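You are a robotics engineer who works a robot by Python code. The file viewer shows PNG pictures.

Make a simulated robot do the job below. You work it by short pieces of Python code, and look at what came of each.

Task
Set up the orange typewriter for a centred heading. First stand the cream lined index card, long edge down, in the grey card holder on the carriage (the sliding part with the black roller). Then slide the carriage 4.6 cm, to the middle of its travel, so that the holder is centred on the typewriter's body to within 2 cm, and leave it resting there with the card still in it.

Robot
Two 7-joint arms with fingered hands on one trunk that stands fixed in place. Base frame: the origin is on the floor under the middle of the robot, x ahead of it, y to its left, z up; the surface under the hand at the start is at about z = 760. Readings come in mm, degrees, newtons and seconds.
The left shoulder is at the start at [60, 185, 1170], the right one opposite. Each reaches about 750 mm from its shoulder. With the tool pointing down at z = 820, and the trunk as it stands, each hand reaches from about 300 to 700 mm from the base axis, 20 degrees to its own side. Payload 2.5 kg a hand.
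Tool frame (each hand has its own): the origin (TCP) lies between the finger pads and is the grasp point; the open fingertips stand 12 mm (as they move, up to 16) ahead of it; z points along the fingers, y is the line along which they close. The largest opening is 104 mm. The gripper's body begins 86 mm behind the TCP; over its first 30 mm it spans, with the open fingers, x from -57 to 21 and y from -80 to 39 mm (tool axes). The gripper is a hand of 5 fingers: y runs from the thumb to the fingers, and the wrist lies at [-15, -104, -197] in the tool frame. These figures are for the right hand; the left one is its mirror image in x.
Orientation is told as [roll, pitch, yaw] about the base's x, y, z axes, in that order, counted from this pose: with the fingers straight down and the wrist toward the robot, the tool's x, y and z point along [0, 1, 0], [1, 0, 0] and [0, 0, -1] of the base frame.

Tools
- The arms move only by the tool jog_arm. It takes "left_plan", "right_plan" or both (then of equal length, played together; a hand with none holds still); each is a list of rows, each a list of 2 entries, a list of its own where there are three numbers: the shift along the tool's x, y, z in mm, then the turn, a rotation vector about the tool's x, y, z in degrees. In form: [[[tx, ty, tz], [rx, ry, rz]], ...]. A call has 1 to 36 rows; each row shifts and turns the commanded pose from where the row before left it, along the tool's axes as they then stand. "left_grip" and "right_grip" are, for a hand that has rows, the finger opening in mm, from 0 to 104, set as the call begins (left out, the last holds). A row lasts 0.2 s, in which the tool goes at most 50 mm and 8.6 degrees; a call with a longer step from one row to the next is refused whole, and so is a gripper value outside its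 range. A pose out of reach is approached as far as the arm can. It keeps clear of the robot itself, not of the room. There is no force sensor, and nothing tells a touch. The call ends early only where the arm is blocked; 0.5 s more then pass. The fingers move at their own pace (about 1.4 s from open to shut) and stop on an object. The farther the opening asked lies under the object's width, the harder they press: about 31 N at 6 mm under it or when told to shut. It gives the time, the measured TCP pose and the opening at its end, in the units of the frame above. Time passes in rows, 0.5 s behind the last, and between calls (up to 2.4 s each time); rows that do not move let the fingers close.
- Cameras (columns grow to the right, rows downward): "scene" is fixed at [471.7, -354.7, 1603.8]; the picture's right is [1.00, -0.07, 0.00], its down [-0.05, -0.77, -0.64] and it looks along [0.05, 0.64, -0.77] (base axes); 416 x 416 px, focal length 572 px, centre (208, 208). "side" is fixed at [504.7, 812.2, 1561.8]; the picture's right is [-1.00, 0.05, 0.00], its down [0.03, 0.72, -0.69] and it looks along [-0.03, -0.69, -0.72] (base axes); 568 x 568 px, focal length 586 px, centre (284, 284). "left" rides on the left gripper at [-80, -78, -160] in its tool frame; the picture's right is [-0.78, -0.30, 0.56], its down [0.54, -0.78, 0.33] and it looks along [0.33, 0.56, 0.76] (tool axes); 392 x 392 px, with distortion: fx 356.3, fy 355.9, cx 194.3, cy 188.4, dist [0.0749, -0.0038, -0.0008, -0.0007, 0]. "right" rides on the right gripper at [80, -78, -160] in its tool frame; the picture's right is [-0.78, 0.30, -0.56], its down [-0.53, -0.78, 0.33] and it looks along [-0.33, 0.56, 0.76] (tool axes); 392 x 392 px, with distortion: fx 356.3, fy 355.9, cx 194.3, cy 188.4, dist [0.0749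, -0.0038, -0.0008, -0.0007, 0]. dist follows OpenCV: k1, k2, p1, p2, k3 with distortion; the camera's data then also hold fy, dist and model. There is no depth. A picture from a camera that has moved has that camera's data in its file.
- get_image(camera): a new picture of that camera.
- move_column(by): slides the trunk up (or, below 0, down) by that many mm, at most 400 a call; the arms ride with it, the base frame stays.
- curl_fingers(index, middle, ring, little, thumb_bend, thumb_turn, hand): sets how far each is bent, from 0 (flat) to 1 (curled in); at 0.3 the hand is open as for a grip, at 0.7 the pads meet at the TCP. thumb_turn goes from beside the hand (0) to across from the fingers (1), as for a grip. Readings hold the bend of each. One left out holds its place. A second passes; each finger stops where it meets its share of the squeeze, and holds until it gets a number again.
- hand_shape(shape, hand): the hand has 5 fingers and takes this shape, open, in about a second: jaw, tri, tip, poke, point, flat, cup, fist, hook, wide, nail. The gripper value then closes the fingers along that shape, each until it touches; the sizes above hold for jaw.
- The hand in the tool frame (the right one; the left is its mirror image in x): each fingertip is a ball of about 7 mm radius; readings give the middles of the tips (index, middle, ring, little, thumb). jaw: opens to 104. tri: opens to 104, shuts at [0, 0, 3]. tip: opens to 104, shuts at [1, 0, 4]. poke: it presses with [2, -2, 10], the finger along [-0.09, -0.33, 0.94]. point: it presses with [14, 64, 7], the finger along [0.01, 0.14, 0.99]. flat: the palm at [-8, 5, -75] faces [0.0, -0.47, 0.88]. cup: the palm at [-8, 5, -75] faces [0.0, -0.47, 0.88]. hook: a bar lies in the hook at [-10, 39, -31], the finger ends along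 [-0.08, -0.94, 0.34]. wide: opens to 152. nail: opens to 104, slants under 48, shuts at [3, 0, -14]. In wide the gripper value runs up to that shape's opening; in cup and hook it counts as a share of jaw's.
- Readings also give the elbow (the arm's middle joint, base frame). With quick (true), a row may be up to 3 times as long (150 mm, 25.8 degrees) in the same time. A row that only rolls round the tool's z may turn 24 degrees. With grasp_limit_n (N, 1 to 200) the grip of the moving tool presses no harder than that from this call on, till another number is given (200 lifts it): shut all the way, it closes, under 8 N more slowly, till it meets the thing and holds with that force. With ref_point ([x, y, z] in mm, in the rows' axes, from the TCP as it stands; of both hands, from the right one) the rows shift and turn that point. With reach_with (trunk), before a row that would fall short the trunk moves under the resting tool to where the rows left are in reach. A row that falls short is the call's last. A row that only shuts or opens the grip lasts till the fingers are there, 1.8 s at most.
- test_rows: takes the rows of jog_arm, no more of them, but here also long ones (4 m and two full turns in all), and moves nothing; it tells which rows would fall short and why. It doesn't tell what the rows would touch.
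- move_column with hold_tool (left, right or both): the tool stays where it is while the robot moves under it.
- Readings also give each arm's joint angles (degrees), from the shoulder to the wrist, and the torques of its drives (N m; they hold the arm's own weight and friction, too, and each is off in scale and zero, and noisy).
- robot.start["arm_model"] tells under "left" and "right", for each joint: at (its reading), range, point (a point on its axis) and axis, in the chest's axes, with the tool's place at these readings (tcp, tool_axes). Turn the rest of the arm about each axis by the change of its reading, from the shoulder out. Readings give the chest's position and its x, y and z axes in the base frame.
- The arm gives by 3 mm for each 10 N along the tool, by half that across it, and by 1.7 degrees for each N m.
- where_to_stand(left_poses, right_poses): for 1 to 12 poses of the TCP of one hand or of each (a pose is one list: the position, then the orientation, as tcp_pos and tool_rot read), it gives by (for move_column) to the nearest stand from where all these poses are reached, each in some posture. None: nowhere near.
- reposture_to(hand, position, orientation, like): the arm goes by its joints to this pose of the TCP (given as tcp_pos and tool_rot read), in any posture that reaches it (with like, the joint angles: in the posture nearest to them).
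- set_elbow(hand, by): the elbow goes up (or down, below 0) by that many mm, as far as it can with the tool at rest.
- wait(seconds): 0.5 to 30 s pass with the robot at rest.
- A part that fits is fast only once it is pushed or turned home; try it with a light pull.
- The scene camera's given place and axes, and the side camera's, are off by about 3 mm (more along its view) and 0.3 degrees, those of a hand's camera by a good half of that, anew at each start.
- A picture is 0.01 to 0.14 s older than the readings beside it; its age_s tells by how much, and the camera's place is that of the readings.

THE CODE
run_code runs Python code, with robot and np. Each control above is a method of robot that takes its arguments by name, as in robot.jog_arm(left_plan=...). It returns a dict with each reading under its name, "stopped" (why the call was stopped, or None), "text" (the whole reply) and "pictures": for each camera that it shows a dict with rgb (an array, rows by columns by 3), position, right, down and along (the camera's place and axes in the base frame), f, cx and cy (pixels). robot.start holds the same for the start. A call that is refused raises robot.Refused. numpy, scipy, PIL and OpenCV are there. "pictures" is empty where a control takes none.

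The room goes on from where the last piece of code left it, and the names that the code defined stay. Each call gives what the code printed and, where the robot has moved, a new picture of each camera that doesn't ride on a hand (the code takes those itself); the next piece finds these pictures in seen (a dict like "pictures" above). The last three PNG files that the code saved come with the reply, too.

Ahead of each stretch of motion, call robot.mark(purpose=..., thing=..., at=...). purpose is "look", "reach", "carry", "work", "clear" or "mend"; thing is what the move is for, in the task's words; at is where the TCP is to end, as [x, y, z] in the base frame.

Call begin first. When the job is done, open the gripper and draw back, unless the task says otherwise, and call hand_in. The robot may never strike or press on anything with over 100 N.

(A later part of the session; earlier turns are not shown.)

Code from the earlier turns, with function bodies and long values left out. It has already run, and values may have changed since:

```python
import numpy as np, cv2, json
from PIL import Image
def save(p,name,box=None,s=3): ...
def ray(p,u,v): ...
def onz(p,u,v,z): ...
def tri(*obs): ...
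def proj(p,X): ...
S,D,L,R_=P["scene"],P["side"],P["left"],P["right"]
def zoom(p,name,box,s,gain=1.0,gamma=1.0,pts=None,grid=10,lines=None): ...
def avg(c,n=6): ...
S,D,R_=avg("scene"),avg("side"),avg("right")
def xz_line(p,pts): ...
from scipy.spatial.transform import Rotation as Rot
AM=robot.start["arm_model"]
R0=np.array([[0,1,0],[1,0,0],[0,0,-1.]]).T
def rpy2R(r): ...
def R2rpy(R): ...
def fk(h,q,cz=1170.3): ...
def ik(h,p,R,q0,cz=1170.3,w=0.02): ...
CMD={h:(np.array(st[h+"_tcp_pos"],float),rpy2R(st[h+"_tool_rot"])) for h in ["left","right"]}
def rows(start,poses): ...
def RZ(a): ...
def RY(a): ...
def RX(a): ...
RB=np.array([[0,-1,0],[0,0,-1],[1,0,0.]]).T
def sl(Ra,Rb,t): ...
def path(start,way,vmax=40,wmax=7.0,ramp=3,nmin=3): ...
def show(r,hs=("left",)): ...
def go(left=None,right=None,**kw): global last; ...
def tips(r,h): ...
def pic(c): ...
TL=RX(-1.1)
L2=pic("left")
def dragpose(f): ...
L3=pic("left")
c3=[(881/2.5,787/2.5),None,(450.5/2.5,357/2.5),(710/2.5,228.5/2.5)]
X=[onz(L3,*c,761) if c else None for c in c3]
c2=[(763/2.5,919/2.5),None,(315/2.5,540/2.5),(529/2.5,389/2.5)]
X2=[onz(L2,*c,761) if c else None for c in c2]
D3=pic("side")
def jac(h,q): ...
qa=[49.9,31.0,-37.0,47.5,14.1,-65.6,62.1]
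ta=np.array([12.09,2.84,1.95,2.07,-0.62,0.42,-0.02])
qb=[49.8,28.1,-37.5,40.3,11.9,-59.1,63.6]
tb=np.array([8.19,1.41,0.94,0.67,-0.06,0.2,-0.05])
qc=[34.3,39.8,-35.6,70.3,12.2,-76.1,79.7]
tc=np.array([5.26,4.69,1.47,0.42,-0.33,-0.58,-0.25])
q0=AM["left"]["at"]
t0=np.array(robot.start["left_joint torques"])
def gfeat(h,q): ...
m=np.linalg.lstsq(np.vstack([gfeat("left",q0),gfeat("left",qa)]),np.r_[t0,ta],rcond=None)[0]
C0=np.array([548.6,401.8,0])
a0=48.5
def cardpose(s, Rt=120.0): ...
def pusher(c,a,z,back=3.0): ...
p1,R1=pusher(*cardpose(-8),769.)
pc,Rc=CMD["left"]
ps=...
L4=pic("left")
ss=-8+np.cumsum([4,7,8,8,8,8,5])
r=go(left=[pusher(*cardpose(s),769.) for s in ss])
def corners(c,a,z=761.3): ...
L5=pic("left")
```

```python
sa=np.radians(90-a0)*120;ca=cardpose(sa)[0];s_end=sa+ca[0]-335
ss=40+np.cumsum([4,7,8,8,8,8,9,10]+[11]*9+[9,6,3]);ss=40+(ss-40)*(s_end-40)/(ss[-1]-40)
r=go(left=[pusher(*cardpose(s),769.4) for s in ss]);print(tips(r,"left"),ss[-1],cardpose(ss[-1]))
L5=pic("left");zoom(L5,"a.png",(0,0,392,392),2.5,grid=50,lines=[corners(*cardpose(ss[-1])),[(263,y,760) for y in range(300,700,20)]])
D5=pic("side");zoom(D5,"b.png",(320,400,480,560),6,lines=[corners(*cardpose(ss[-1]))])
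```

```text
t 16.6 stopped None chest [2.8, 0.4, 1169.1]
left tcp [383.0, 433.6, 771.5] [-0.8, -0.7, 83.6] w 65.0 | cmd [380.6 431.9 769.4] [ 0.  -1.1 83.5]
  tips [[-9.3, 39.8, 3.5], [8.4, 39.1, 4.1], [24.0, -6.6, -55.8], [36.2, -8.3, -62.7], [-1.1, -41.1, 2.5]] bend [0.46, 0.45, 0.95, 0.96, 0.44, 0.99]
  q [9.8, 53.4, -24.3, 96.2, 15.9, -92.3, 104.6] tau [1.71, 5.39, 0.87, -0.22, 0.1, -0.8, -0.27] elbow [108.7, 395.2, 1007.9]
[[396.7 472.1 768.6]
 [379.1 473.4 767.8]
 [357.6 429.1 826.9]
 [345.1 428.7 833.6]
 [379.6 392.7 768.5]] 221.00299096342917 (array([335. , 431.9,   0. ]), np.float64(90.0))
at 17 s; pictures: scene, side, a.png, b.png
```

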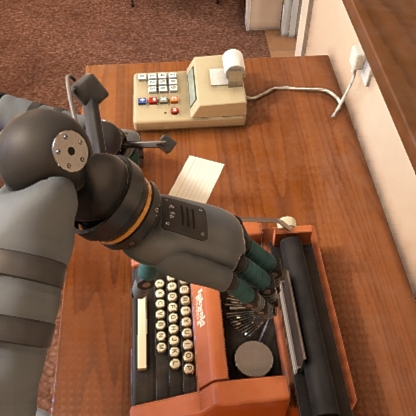

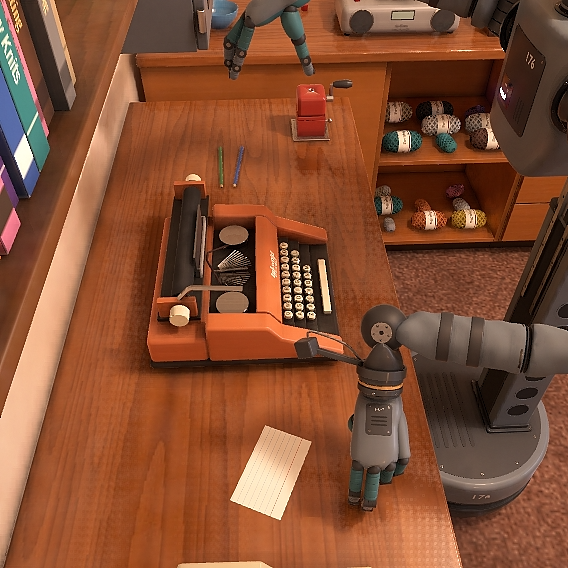

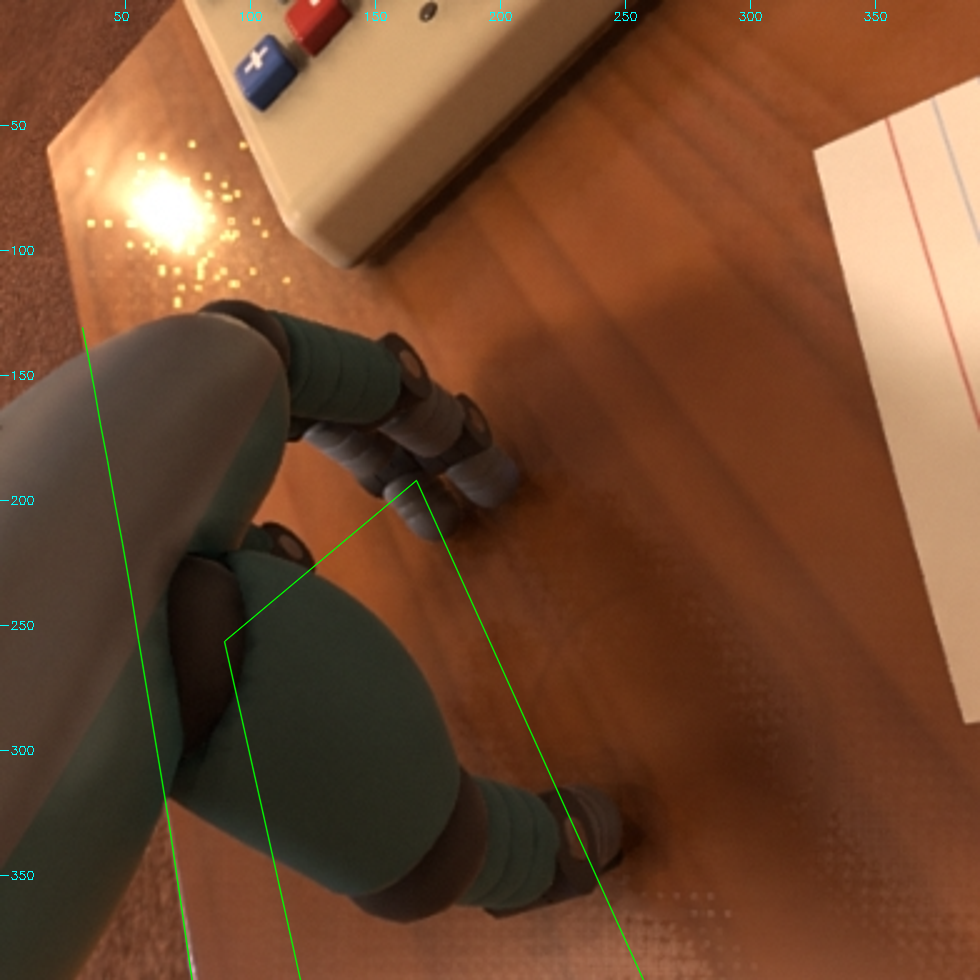

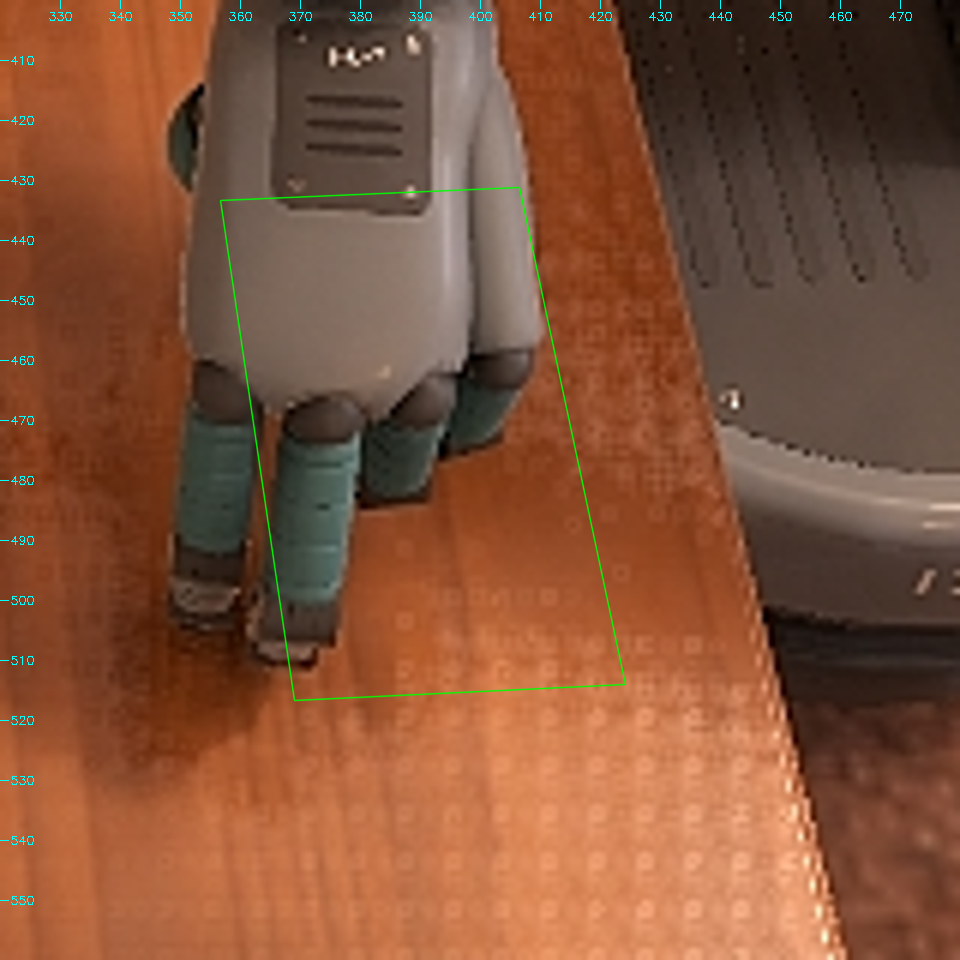

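```python
def fitcard(p,guess,thr=None):
    a=p["rgb"].astype(float)
    q=proj(p,guess);x0,y0=np.maximum(q.min(0)-25,0).astype(int);x1,y1=(q.max(0)+25).astype(int)
    sub=cv2.resize(a[y0:y1,x0:x1,2],None,fx=6,fy=6,interpolation=cv2.INTER_CUBIC)
    m=(sub>(thr or 115)).astype(np.uint8);m=cv2.morphologyEx(m,cv2.MORPH_CLOSE,np.ones((13,13),np.uint8))
    c=max(cv2.findContours(m,cv2.RETR_EXTERNAL,cv2.CHAIN_APPROX_NONE)[0],key=cv2.contourArea)[::5,0]
    W=np.array([onz(p,x0+(u+.5)/6,y0+(v+.5)/6,761.3)[:2] for u,v in c],np.float32)
    (cx,cy),(w,h),an=cv2.minAreaRect(W)
    if w<h: w,h,an=h,w,an+90
    return np.array([cx,cy,0]),an%180,w,h
print(fitcard(D5,corners((508,420),68)))
L5=avg("left");Rr=avg("right")
zoom(L5,"a.png",(110,125,230,235),8,gamma=0.55)
zoom(L5,"b.png",(180,295,270,385),10,gamma=0.55)
a=Image.fromarray(D["rgb"]).crop((215,20,325,85)).resize((1100,650),Image.BICUBIC);b=Image.fromarray(D["rgb"]).crop((295,215,445,300)).resize((1100,623),Image.BICUBIC)
im=Image.new("RGB",(1100,1273));im.paste(a,(0,0));im.paste(b,(0,650));im.save("c.png")
```

```text
(array([503.2, 421.5,   0. ]), 65.65191650390625, 127.080078125, 76.75010681152344)
at 17 s; pictures: a.png, b.png, c.png
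```

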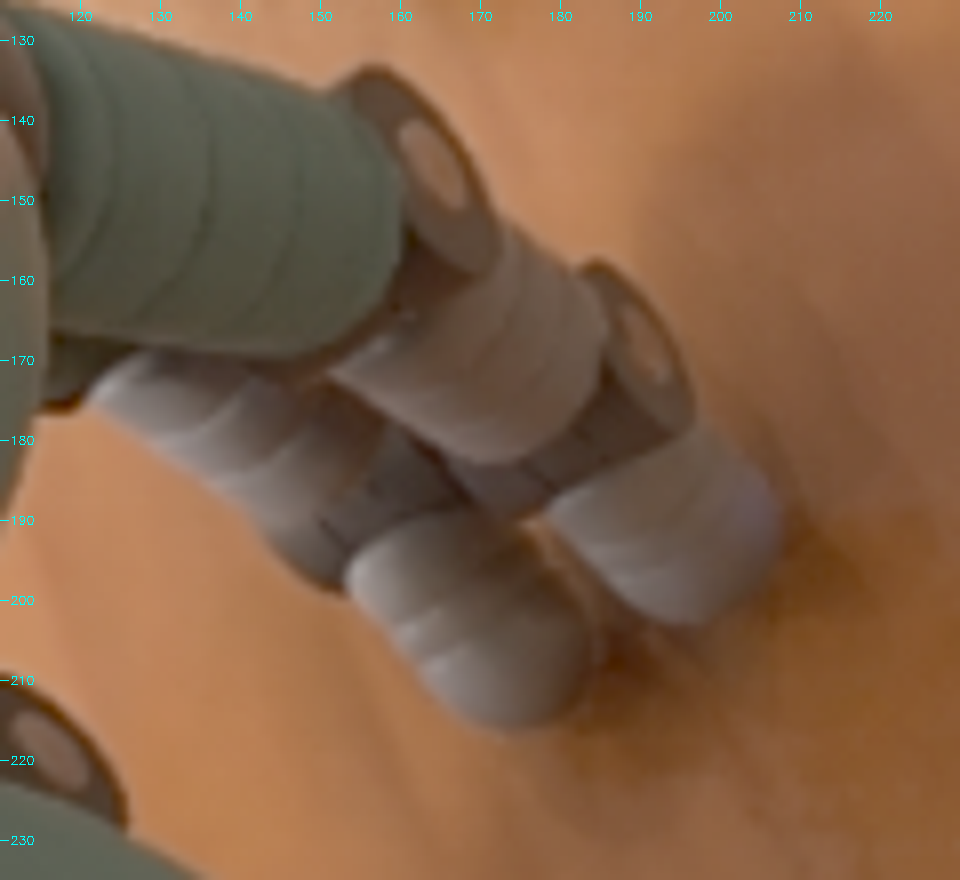

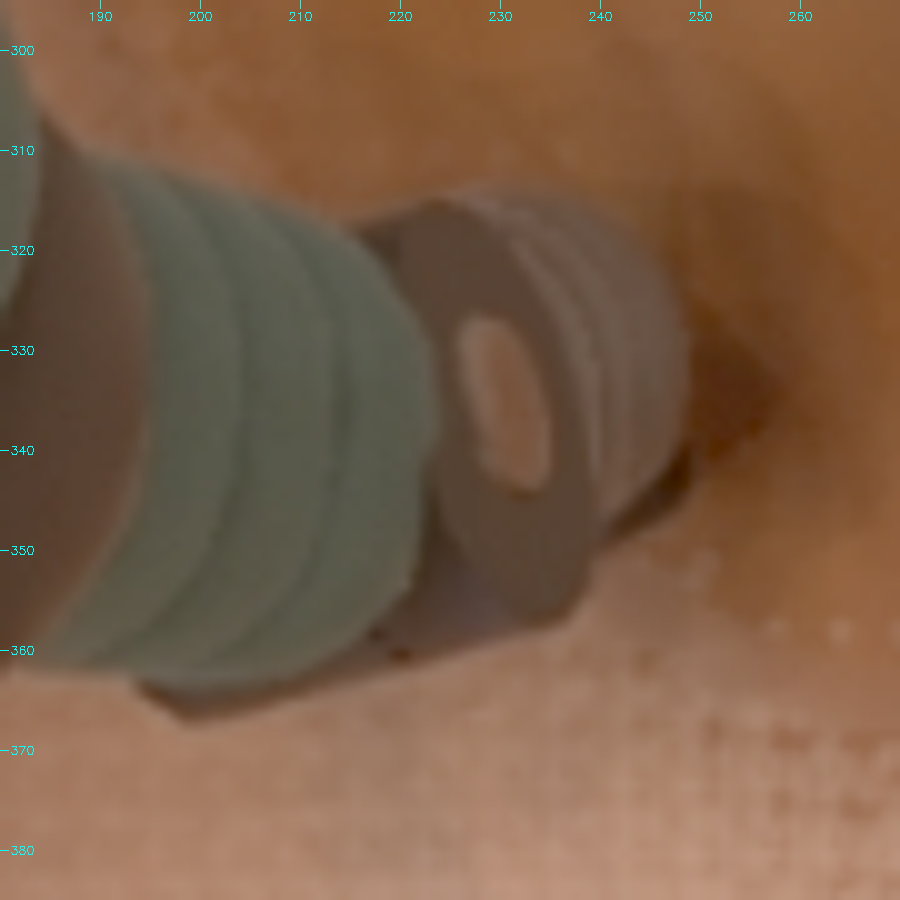

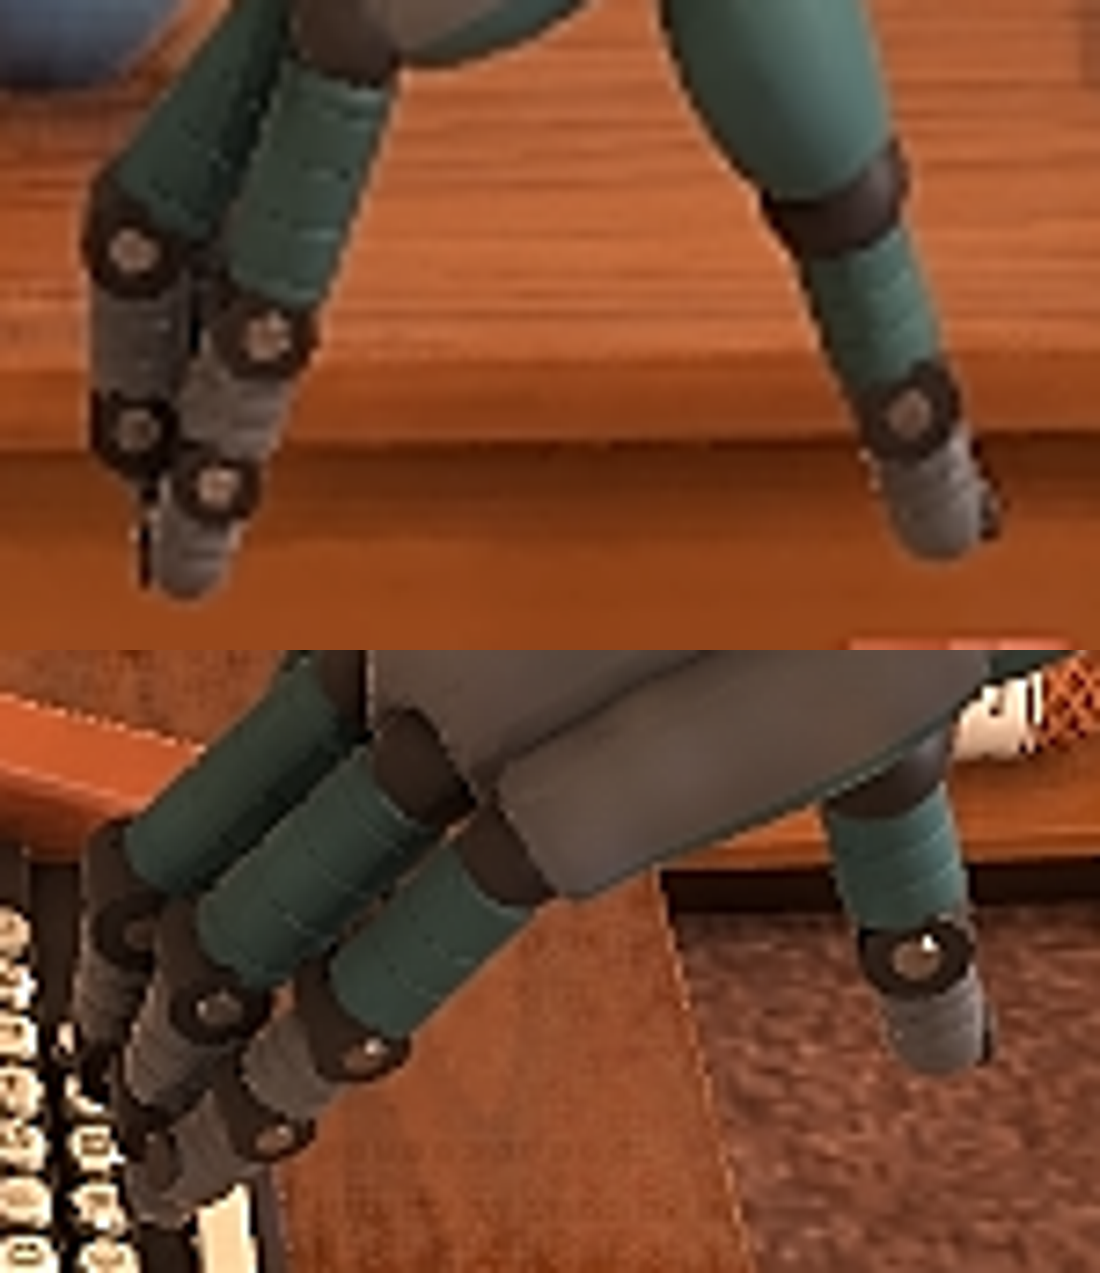

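```python
LT=dict(position=[-80,-78,-160.],f=356.3,fy=355.9,cx=194.3,cy=188.4,dist=L5["dist"])
Rs0=rpy2R(robot.start["left_tool_rot"])
for k in ["right","down","along"]: LT[k]=Rs0.T@np.array(L[k])
def onx(p,u,v,x):
    o,d=ray(p,u,v);return o+d*(x-o[0])/d[0]
print("index ball centre px",proj(LT,[-8.8,39.4,4]),"mid",proj(LT,[9,39.1,4.4]),"thumb",proj(LT,[0,-41,2.7]))
for x in (-15,-16,-17): print("DIP",onx(LT,190.5,168,x),"PIP",onx(LT,164,145.5,x-1))
print("ball",onx(LT,196.3,191,-8.8))
for x in (-8,-9,-10): print("thumb IP",onx(LT,230.7,335,x))
for x in (-3,-4,-5,-6): print("thumb nail end",onx(LT,249.3,342,x))
np.set_printoptions(precision=2)
for q,t in [([46.8,30.4,-39.3,48.7,16.1,-58.3,57.4],[8.82,1.7,1.23,0.81,-0.09,0.21,-0.01]),([44.5,31.8,-35.7,50.7,10.4,-68.4,73.2],[6.54,4.68,1.12,-0.07,-0.74,-0.07,-0.09]),([9.8,53.4,-24.3,96.2,15.9,-92.3,104.6],[1.71,5.39,0.87,-0.22,0.1,-0.8,-0.27])]:
    res=np.array(t)-gfeat("left",q)@m;F=-np.linalg.lstsq(jac("left",q)[:3].T,res,rcond=None)[0];print(res,F)
np.set_printoptions(precision=1)
```

```text
index ball centre px [[195.6 190.7]] mid [[173.7 206.6]] thumb [[230.3 331.7]]
DIP [-15.   48.4  -5.4] PIP [-16.   51.1 -30.6]
DIP [-16.   46.4  -7.8] PIP [-17.   49.1 -32.7]
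DIP [-17.   44.5 -10.2] PIP [-18.   47.1 -34.7]
ball [-8.8 39.5  4.7]
thumb IP [ -8.  -46.1 -14.3]
thumb IP [ -9.  -46.5 -16.3]
thumb IP [-10.  -47.  -18.3]
thumb nail end [ -3.  -46.7  12.4]
thumb nail end [ -4.  -47.1  10.2]
thumb nail end [ -5.  -47.5   8. ]
thumb nail end [ -6.  -48.    5.7]
[-2.45 -1.59 -1.45 -2.29  0.39 -0.37 -0.12] [-3.7  -0.6   8.74]
[-4.28  0.87 -1.4  -3.14 -0.09 -0.47 -0.2 ] [-1.66 -4.45 10.36]
[-4.07 -1.73 -3.04 -2.54  0.96 -0.75 -0.38] [ 2.47 -1.82 10.75]
at 17 s; pictures: none, as the robot has not moved
```

```python
X=onz(L5,814/2.5,150/2.5,761.3);X1=onz(L5,965/2.5,722/2.5,761.3);print(X,X1,np.linalg.norm(X-X1),np.degrees(np.arctan2(*(X-X1)[[1,0]])))
C0=np.array([504.3,421.0,0]);a0=65.8
print(corners(C0,a0))
TL=RX(-0.7)
def presser(c,a,z,back=15.):
    n=RZ(a)@np.array([0,1.,0]);p=c-back*n;p[2]=z
    return p,RZ(a)@R0@TL
p1,R1=presser(*cardpose(0),770.)
robot.mark(purpose="mend",thing="cream lined index card",at=[float(v) for v in p1])
pc,Rc=CMD["left"]
ps=path(CMD["left"],[(pc+[8,0,18],Rc),((pc+p1)/2+[0,0,30],sl(Rc,R1,0.5)),(p1+[-6,1,19],R1),(p1+[0,0,7],R1)],vmax=28,wmax=6,ramp=2)+[(p1+[0,0,2.5],R1),(p1,R1)]
print(len(ps))
r=go(left=ps,left_grip=95);print(tips(r,"left"))
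L4=pic("left");zoom(L4,"a.png",(0,0,392,392),2.5,grid=50,pts=tips(r,"left"),lines=[corners(C0,a0)])
```

```text
[498.3 494.7 761.3] [445.7 377.8 761.3] 128.25707768490284 65.78354302944659
[[513.  347.5 761.3]
 [443.5 378.7 761.3]
 [495.6 494.5 761.3]
 [565.1 463.3 761.3]
 [513.  347.5 761.3]]
10
t 19.0 stopped None chest [3.0, 0.5, 1169.1]
left tcp [517.9, 413.8, 770.9] [0.1, -1.0, 65.7] w 95.2 | cmd [518.  414.9 770. ] [ 0.  -0.7 65.8]
  tips [[-9.8, 54.7, 4.2], [9.3, 55.7, 3.4], [24.0, -6.6, -55.8], [36.2, -8.3, -62.7], [0.7, -56.1, 3.2]] bend [0.33, 0.33, 0.95, 0.96, 0.33, 0.98]
  q [36.9, 38.6, -35.8, 64.5, 11.8, -75.9, 80.6] tau [8.02, 3.59, 1.84, 0.81, -0.02, 0.19, 0.05] elbow [203.4, 343.8, 1007.5]
[[549.4 459.7 767.6]
 [532.4 468.4 768.5]
 [493.  416.7 826.6]
 [481.1 420.1 833.5]
 [494.2 363.  766.7]]
at 19 s; pictures: scene, side, a.png
```

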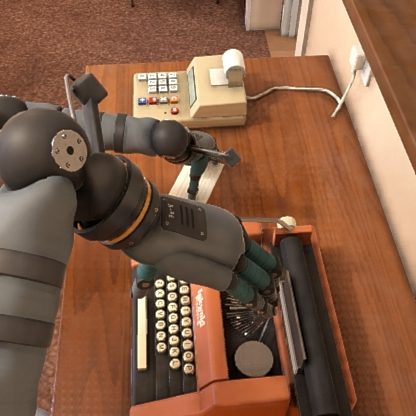

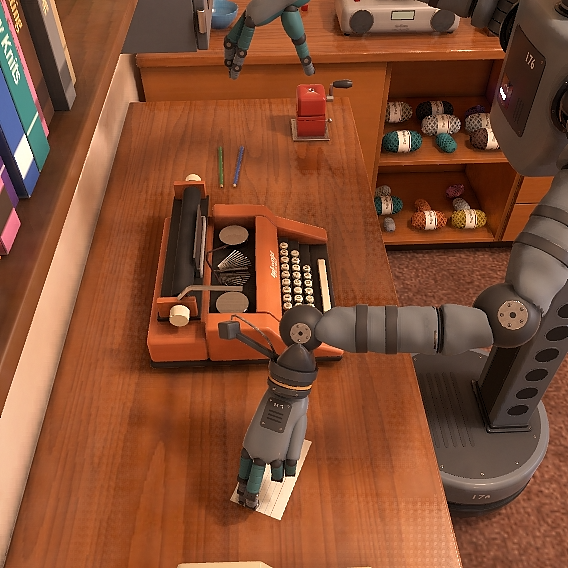

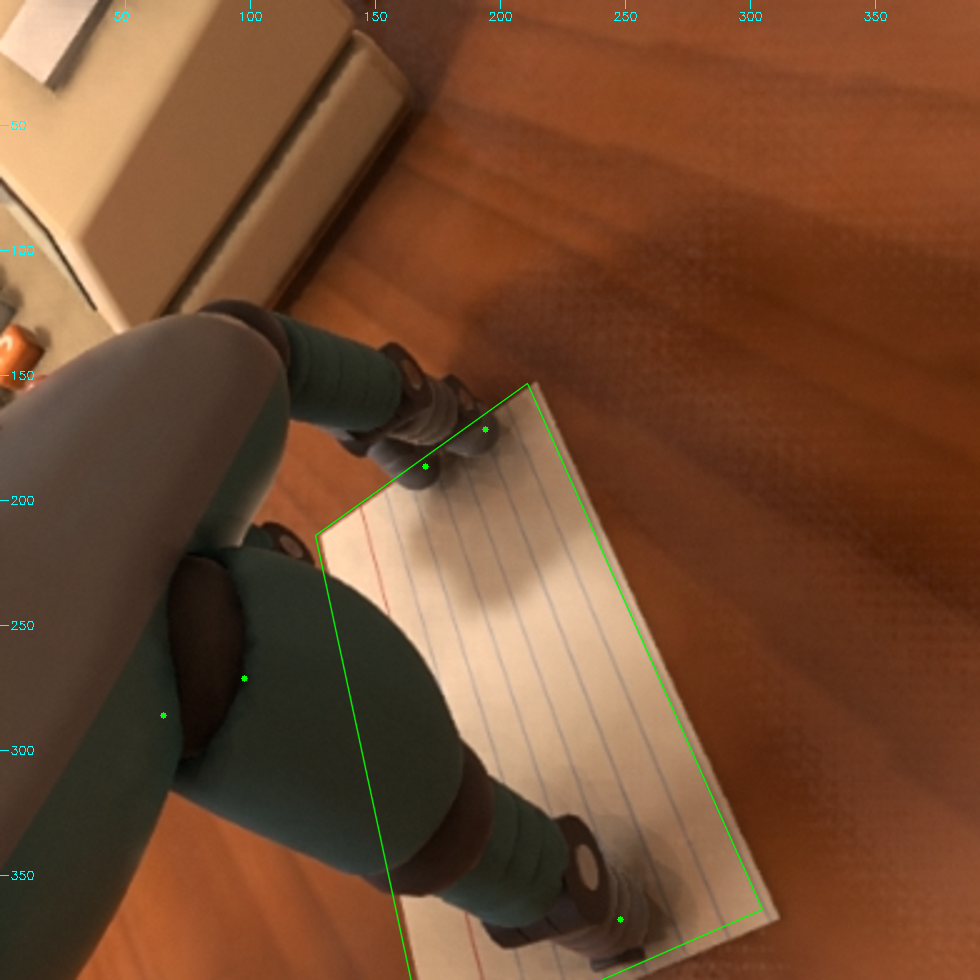

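```python
def force(r,h="left"):
    q=r[h+"_joint angles"];res=np.array(r[h+"_joint torques"])-gfeat("left",q)@m
    return -np.linalg.lstsq(jac(h,q)[:3].T,res,rcond=None)[0]
print(force(r))
robot.mark(purpose="work",thing="cream lined index card",at=[286.,431.,768.5])
ss=np.cumsum([0,4,7,9,9,9,8,5])
r=go(left=[presser(*cardpose(s),768.5) for s in ss]);print(tips(r,"left"),ss[-1],cardpose(ss[-1]),force(r))
L5=pic("left");zoom(L5,"a.png",(0,0,392,392),2.5,grid=50,lines=[corners(*cardpose(ss[-1]))])
```

```text
[-3.1 -1.4  7.7]
t 21.0 stopped None chest [3.5, -0.4, 1170.4]
left tcp [471.7, 432.3, 771.1] [-0.5, -1.1, 89.6] w 91.3 | cmd [469.8 431.5 768.5] [ 0.  -0.7 90. ]
  tips [[-9.8, 54.7, 4.2], [9.4, 54.2, 4.2], [24.0, -6.6, -55.8], [36.2, -8.3, -62.7], [-0.6, -55.4, 1.7]] bend [0.33, 0.34, 0.95, 0.96, 0.36, 0.98]
  q [33.8, 37.7, -30.7, 66.6, 8.4, -91.0, 98.0] tau [5.97, 3.62, 1.42, -0.08, 0.15, -0.67, -0.07] elbow [199.4, 341.7, 995.3]
[[481.9 487.  768. ]
 [462.7 486.6 767.9]
 [447.2 424.8 826.6]
 [434.9 423.1 833.3]
 [471.9 376.9 768.3]] 51 (array([454.8, 431.5,   0. ]), np.float64(90.0)) [ 1.3 -0.6  8.1]
at 21 s; pictures: scene, side, a.png
```

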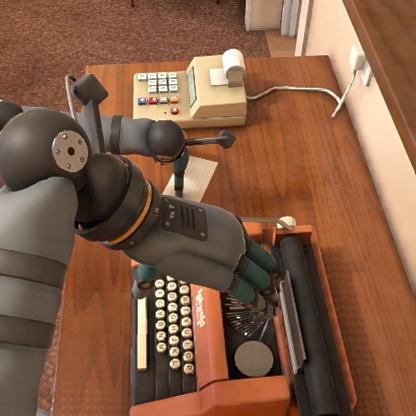

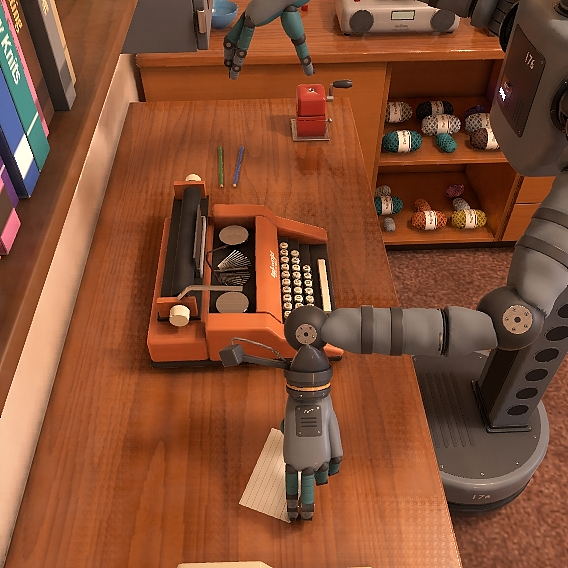

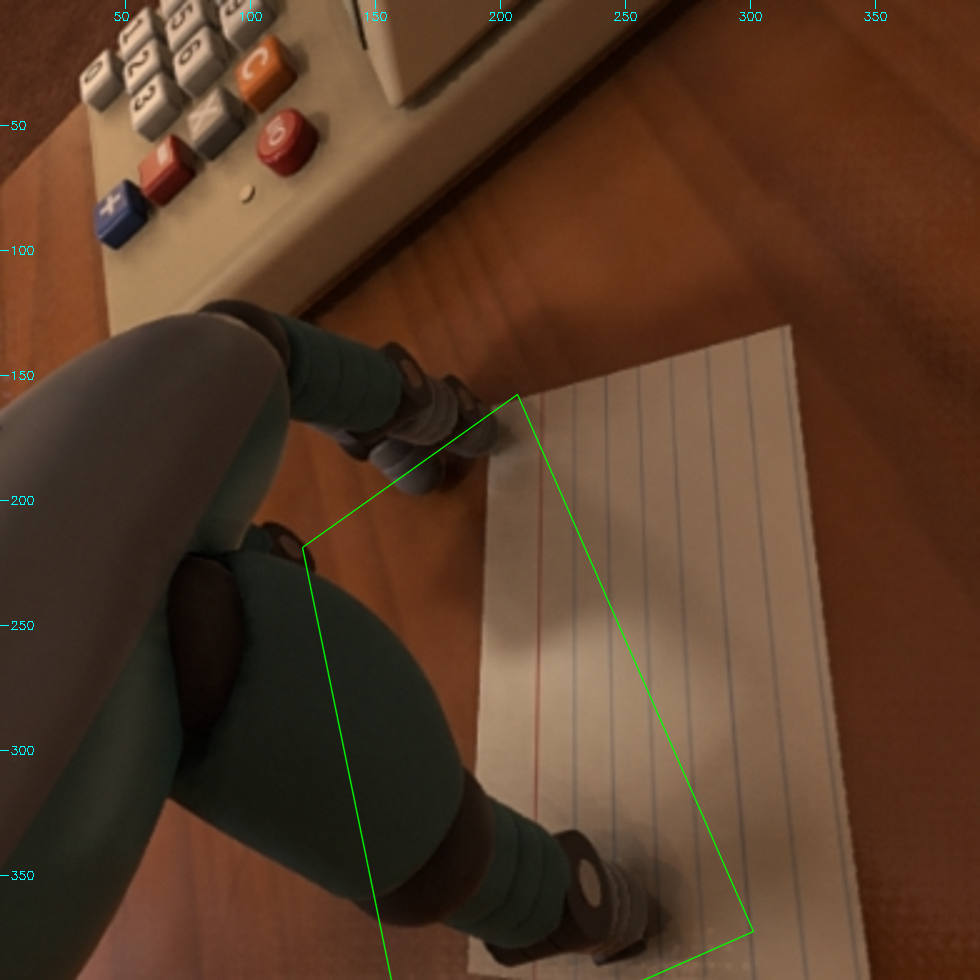

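```python
Xa=onz(L5,791/2.5,325/2.5,761.2);Xb=onz(L5,468/2.5,972/2.5,761.2);Xc=onz(L5,487/2.5,500/2.5,761.2)
print(Xa,Xb,np.linalg.norm(Xa-Xb),(Xa+Xb)/2,np.degrees(np.arctan2(*(Xa-Xb)[[1,0]]))+np.degrees(np.arctan2(76.2,127)),np.degrees(np.arctan2(*(Xc-Xb)[[1,0]])))
C0=(Xa+Xb)/2*[1,1,0];a0=float(np.degrees(np.arctan2(*(Xc-Xb)[[1,0]])))
Rt=(C0[0]-285)/np.cos(np.radians(a0));print("R",Rt,cardpose(np.radians(90-a0)*Rt,Rt))
def rake(c,a,z,off=5.):
    u=RZ(a)@np.array([1.,0,0]);n=RZ(a)@np.array([0,1.,0])
    p=c-(38.1-33.0)*n+off*u;p[2]=z
    return p,RZ(a-90)@R0@RX(8)
p1,R1=rake(*cardpose(-10,Rt),775.)
pc,Rc=CMD["left"]
way=[(pc+[2,0,20],Rc),((pc+p1)/2+[0,0,34],sl(Rc,R1,0.5)),(p1+[-1,0,20],R1),(p1+[0,0,7],R1)]
se=np.radians(90-a0)*Rt;Y=cardpose(se,Rt)[0][1]
tw=way+[rake(*cardpose(s,Rt),775.) for s in (0,se/2,se+14)]+[((290,Y,820),R0),((250,Y,830),RZ(80)@R0),((205,Y,810),sl(RZ(90)@R0,RB,0.5)),((195,Y,765),RB),((246,Y,761),RB),((246,Y,820),RB)]
print(robot.test_rows(left_plan=rows(CMD["left"],tw))["text"])
```

```text
[554.7 466.6 761.2] [435.2 380.8 761.2] 147.06696757888534 [495.  423.7 761.2] 66.61908799613205 66.83928485269304
R 533.891205325062 (array([285. , 466.7,   0. ]), np.float64(90.0))
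every row is in reach
left fingertips at the last pose, as now bent (base frame): [[248.0, 476.0, 765.0], [248.0, 458.0, 765.0], [187.0, 443.0, 826.0], [181.0, 431.0, 827.0], [246.0, 467.0, 873.0]]
at 21 s; pictures: scene, side
```

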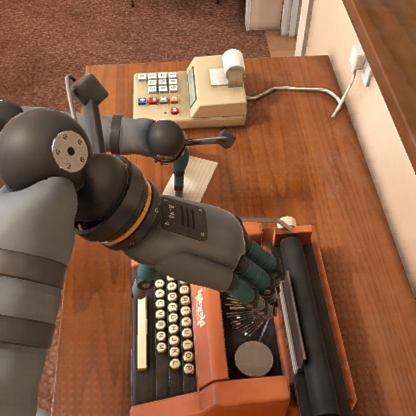

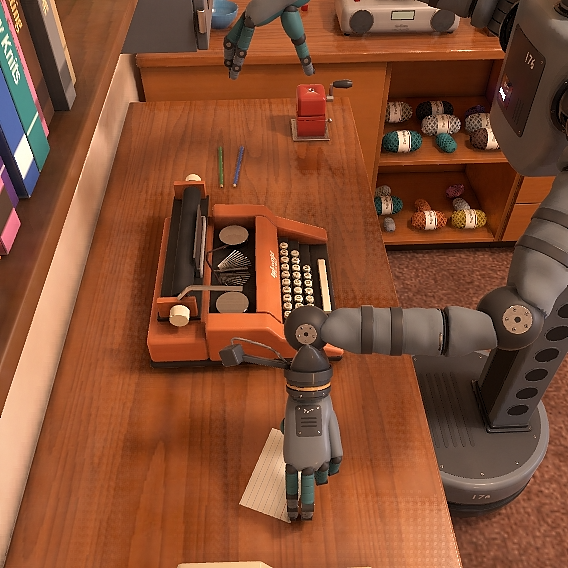

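```python
p1,R1=rake(*cardpose(-10,Rt),775.5)
robot.mark(purpose="mend",thing="cream lined index card",at=[float(v) for v in p1])
way=[(pc+[2,0,18],Rc),((pc+p1)/2+[0,0,32],sl(Rc,R1,0.5)),(p1+[-1,0,17],R1),(p1+[0,0,7],R1)]
ps=path(CMD["left"],way,vmax=20,wmax=8.3,ramp=2)+[(p1+[0,0,2.5],R1),(p1,R1)]
print(len(ps))
r=go(left=ps,left_grip=50);print(tips(r,"left"),force(r))
L4=pic("left");zoom(L4,"a.png",(0,0,392,392),2.5,grid=50,pts=tips(r,"left"),lines=[corners(C0,a0)])
```

```text
19
t 25.3 stopped None chest [4.1, 1.2, 1169.2]
left tcp [510.7, 423.6, 775.6] [0.1, 7.5, -23.2] w 48.3 | cmd [510.8 422.4 775.5] [  0.    8.  -23.2]
  tips [[-9.1, 31.6, 4.4], [8.6, 32.1, 3.2], [25.9, -7.2, -54.9], [35.7, -8.0, -61.1], [0.3, -32.8, 3.7]] bend [0.51, 0.51, 0.95, 0.96, 0.52, 1.0]
  q [45.4, 45.5, -32.4, 38.7, 77.6, -58.9, -50.7] tau [8.97, 4.74, 2.04, 0.83, 0.12, 0.35, -0.06] elbow [209.2, 369.2, 1044.0]
[[535.4 403.1 767.1]
 [543.  419.1 768.3]
 [520.9 447.3 831. ]
 [524.8 456.3 837.3]
 [480.5 436.9 776.2]] [-2.4 -1.5  4.9]
at 25 s; pictures: scene, side, a.png
```

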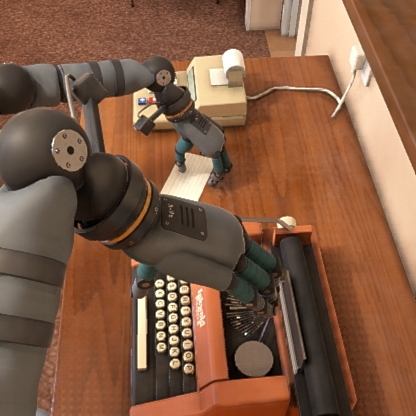

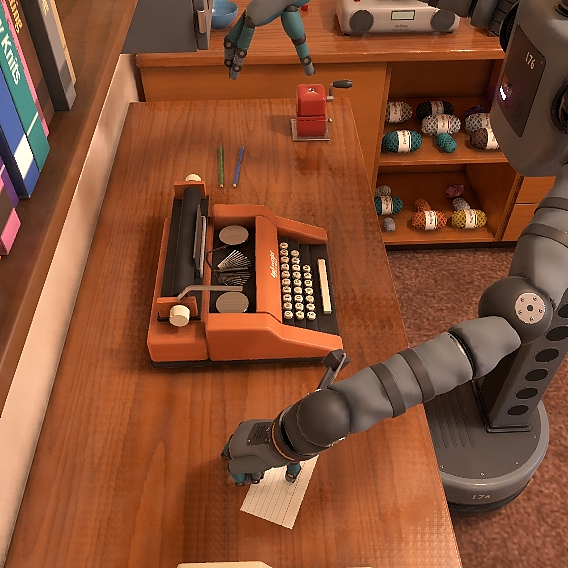

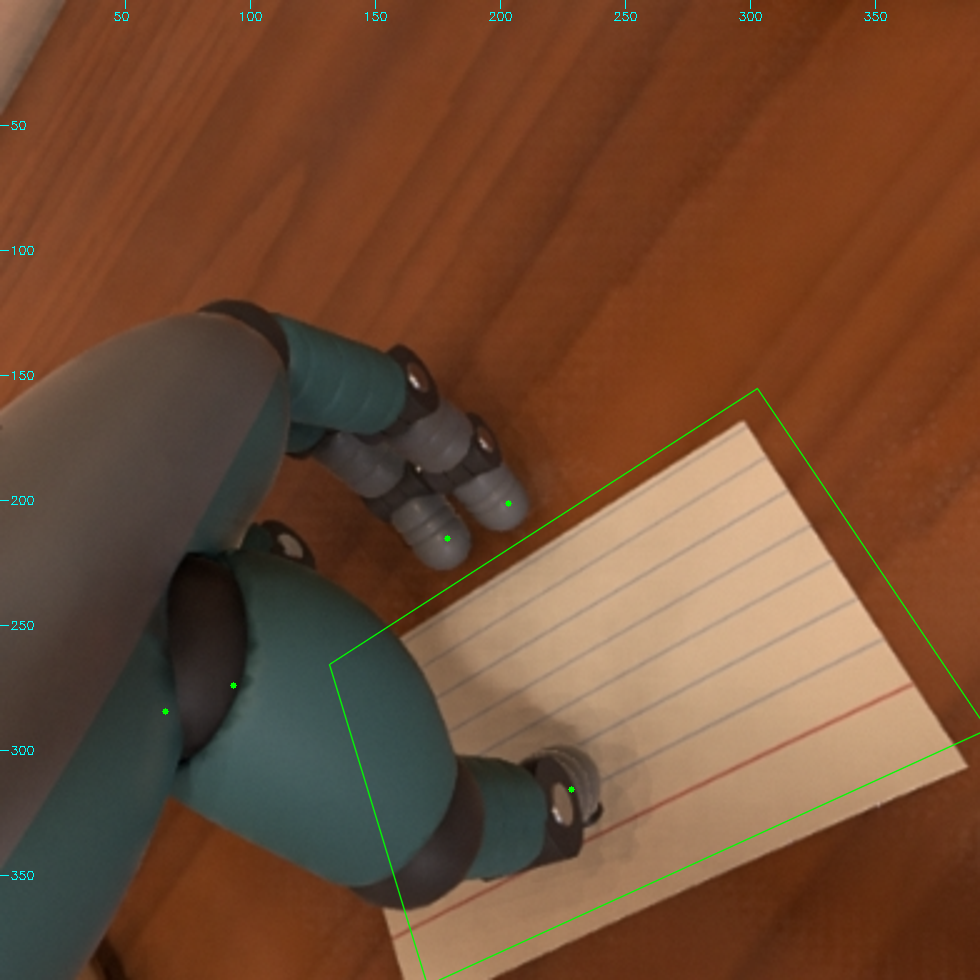

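```python
def card_from(p,pa,pb,z=761.2):
    # pa: far (bottom) corner at the -u end, pb: near (top) corner at the -u end
    A,B=onz(p,*pa,z),onz(p,*pb,z);n=(B-A)/np.linalg.norm(B-A);u=np.array([n[1],-n[0],0])
    return ((A+B)/2+63.5*u)*[1,1,0],float(np.degrees(np.arctan2(u[1],u[0]))),np.linalg.norm(B-A)
print(card_from(L4,(744/2.5,420/2.5),(968/2.5,767/2.5)))
A=onz(L4,744/2.5,420/2.5,761.2);B=onz(L4,403/2.5,636/2.5,761.2);print("edge angle",np.degrees(np.arctan2(*(B-A)[[1,0]])))
C0,a0,_=card_from(L4,(744/2.5,420/2.5),(968/2.5,767/2.5));a0=(a0+np.degrees(np.arctan2(*(B-A)[[1,0]])))/2
Rt=(C0[0]-280)/np.cos(np.radians(a0));se=np.radians(90-a0)*Rt;print(C0,a0,Rt,se,cardpose(se,Rt))
robot.mark(purpose="work",thing="cream lined index card",at=[276.,475.,774.])
pa,_=rake(*cardpose(-14,Rt),774.);dl=(CMD["left"][0]-pa)*[1,1,0];print("offset",dl)
ss=-14+np.cumsum([3,6,7,8,8,8,8,7,4]);fs=[0.75,0.35,0.05]+[0]*6
ps=[(rake(*cardpose(s,Rt),774.)[0]+dl*f,rake(*cardpose(s,Rt),774.)[1]) for s,f in zip(ss,fs)]
r=go(left=ps);print(tips(r,"left"),ss[-1],cardpose(ss[-1],Rt),force(r))
L5=pic("left");zoom(L5,"a.png",(0,0,392,392),2.5,grid=50,lines=[corners(*cardpose(ss[-1],Rt))])
```

```text
(array([493.7, 430.8,   0. ]), 66.6826934918387, np.float64(75.71028751322528))
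edge angle 66.76304950120829
[493.7 430.8   0. ] 66.7228714965235 540.7279850843955 219.67752077378594 (array([280. , 474.8,   0. ]), np.float64(90.00000000000003))
offset [-2.4 -5.5  0. ]
t 27.6 stopped None chest [4.0, 1.4, 1169.1]
left tcp [459.3, 449.6, 776.4] [-0.1, 7.0, -18.8] w 50.4 | cmd [458.1 449.9 774. ] [  0.    8.  -18.5]
  tips [[-9.1, 33.9, 4.2], [8.6, 32.1, 3.2], [25.9, -7.2, -54.9], [35.7, -8.0, -61.1], [0.3, -32.8, 3.7]] bend [0.49, 0.51, 0.95, 0.96, 0.51, 1.0]
  q [28.9, 56.8, -26.9, 56.1, 82.5, -55.3, -42.1] tau [5.29, 6.81, 1.57, 0.02, -0.21, -0.36, -0.05] elbow [149.6, 404.7, 1043.6]
[[487.7 430.3 768.1]
 [491.9 447.6 769.3]
 [467.2 474.4 831.7]
 [470.4 483.7 838. ]
 [428.1 460.5 776.7]] 45 (array([451.7, 446.8,   0. ]), np.float64(71.49109165381071)) [ 0.4 -1.5  6.9]
at 28 s; pictures: scene, side, a.png
```

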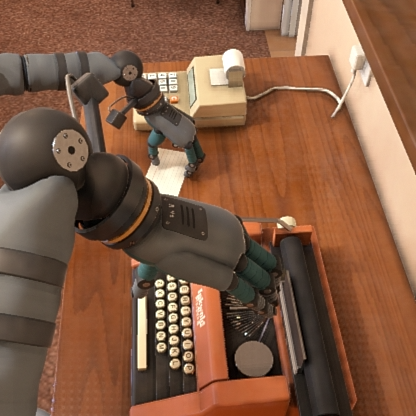

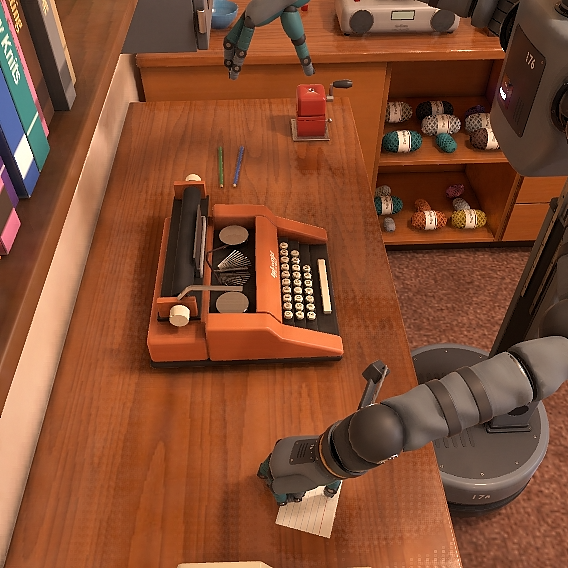

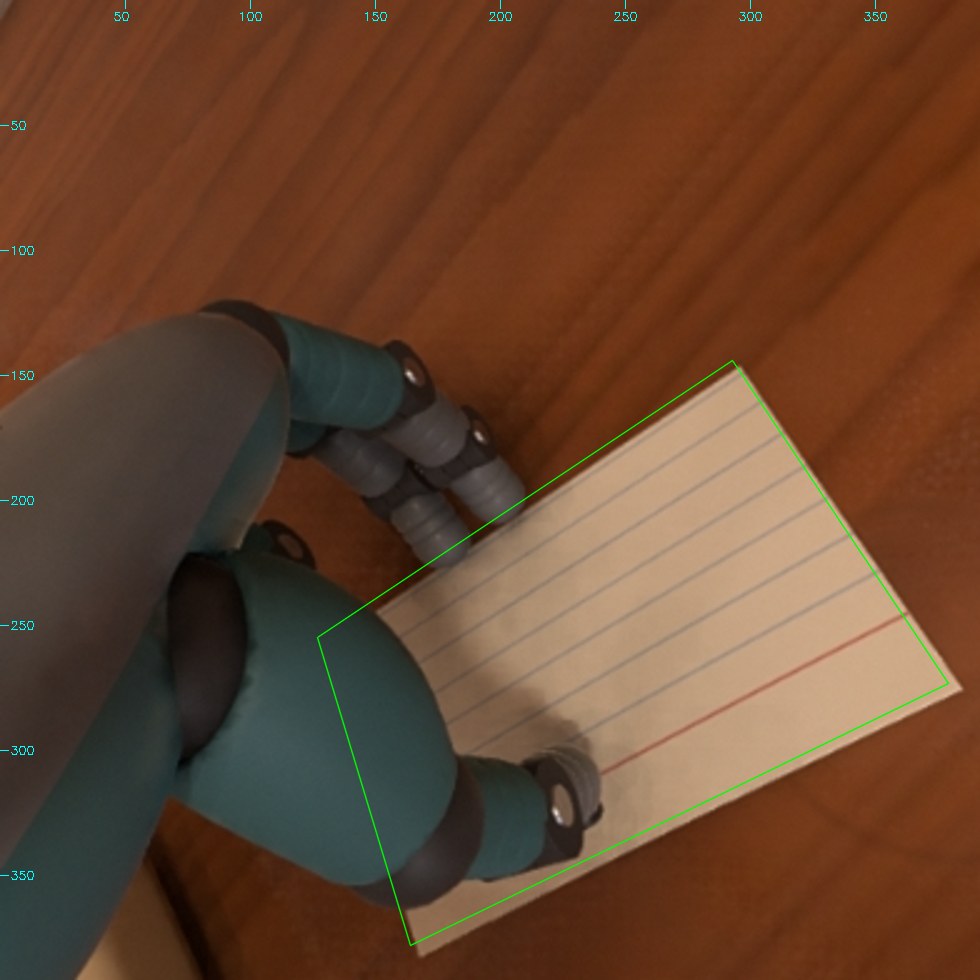

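```python
ss=45+np.cumsum([4,7]+[8]*12+[7,4])
r=go(left=[rake(*cardpose(s,Rt),774.) for s in ss]);print(tips(r,"left"),ss[-1],cardpose(ss[-1],Rt),force(r))
L5=pic("left");zoom(L5,"a.png",(0,0,392,392),2.5,grid=50,lines=[corners(*cardpose(ss[-1],Rt)),[(263,y,760) for y in range(400,640,20)]])
```

```text
t 31.1 stopped None chest [3.8, 1.4, 1168.3]
left tcp [346.2, 477.5, 776.2] [0.0, 6.8, -6.0] w 49.6 | cmd [342.2 476.3 774. ] [ 0.  8. -6.]
  tips [[-8.8, 31.4, 4.2], [8.6, 32.1, 3.2], [25.9, -7.2, -54.9], [35.7, -8.0, -61.1], [0.3, -32.8, 3.7]] bend [0.51, 0.51, 0.95, 0.96, 0.51, 1.0]
  q [-17.8, 87.9, -21.9, 83.6, 110.9, -21.6, -28.5] tau [1.78, 7.14, 0.63, -1.85, -0.27, -0.52, -0.14] elbow [71.9, 455.8, 1146.0]
[[375.8 465.5 768.3]
 [378.4 482.8 769.2]
 [348.3 503.3 831.6]
 [349.2 513.1 837.8]
 [313.4 481.2 776.4]] 163 (array([336.6, 471.8,   0. ]), np.float64(83.99442451069714)) [-0.1 -3.2 11.2]
at 31 s; pictures: scene, side, a.png
```

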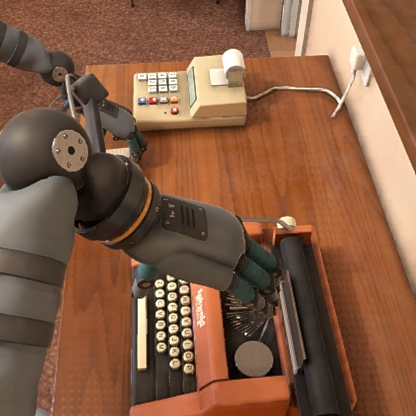

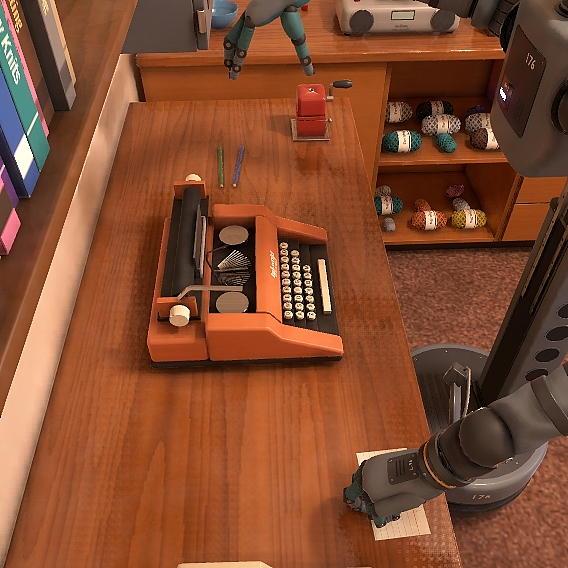

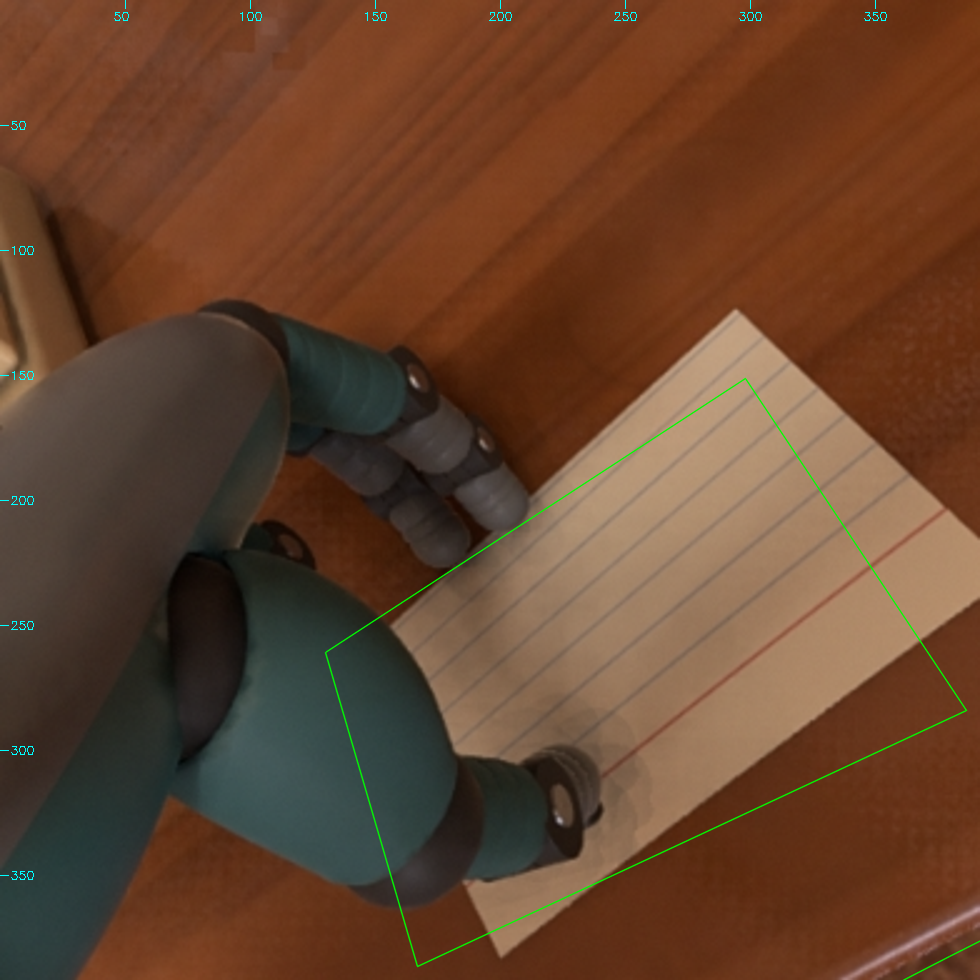

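```python
L5=avg("left");D5=avg("side")
A=onz(L5,737/2.5,309/2.5,761.2);B=onz(L5,500/2.5,958/2.5,761.2);E=onz(L5,390/2.5,626/2.5,761.2)
Cn=(A+B)/2;an=np.degrees(np.arctan2(*(E-A)[[1,0]]));print(A,B,np.linalg.norm(A-B),Cn,an,np.degrees(np.arctan2(*(B-A)[[1,0]]))-np.degrees(np.arctan2(76.2,127)))
u=RZ(an)@np.array([1.,0,0]);n=RZ(an)@np.array([0,1.,0])
print([( round((t-Cn)@u,1),round((t-Cn)@n,1)) for t in tips(r,"left")])
zoom(L5,"a.png",(300,320,392,392),10,lines=[[(x,y,760) for y in range(380,520,10)] for x in (260,265,270,275)])
zoom(D5,"b.png",(345,430,475,560),8,lines=[corners(Cn,an),[(265,y,760) for y in range(380,600,10)]])
zoom(L5,"c.png",(150,170,230,250),10,gamma=0.7)
```

```text
[382.5 396.7 761.2] [297.8 519.  761.2] 148.7268217449873 [340.2 457.9 761.2] 93.69579779562837 93.71918199272594
[(np.float64(5.4), np.float64(-36.1)), (np.float64(22.4), np.float64(-39.8)), (np.float64(44.8), np.float64(-11.0)), (np.float64(54.5), np.float64(-12.6)), (np.float64(25.1), np.float64(25.2))]
at 31 s; pictures: a.png, b.png, c.png
```

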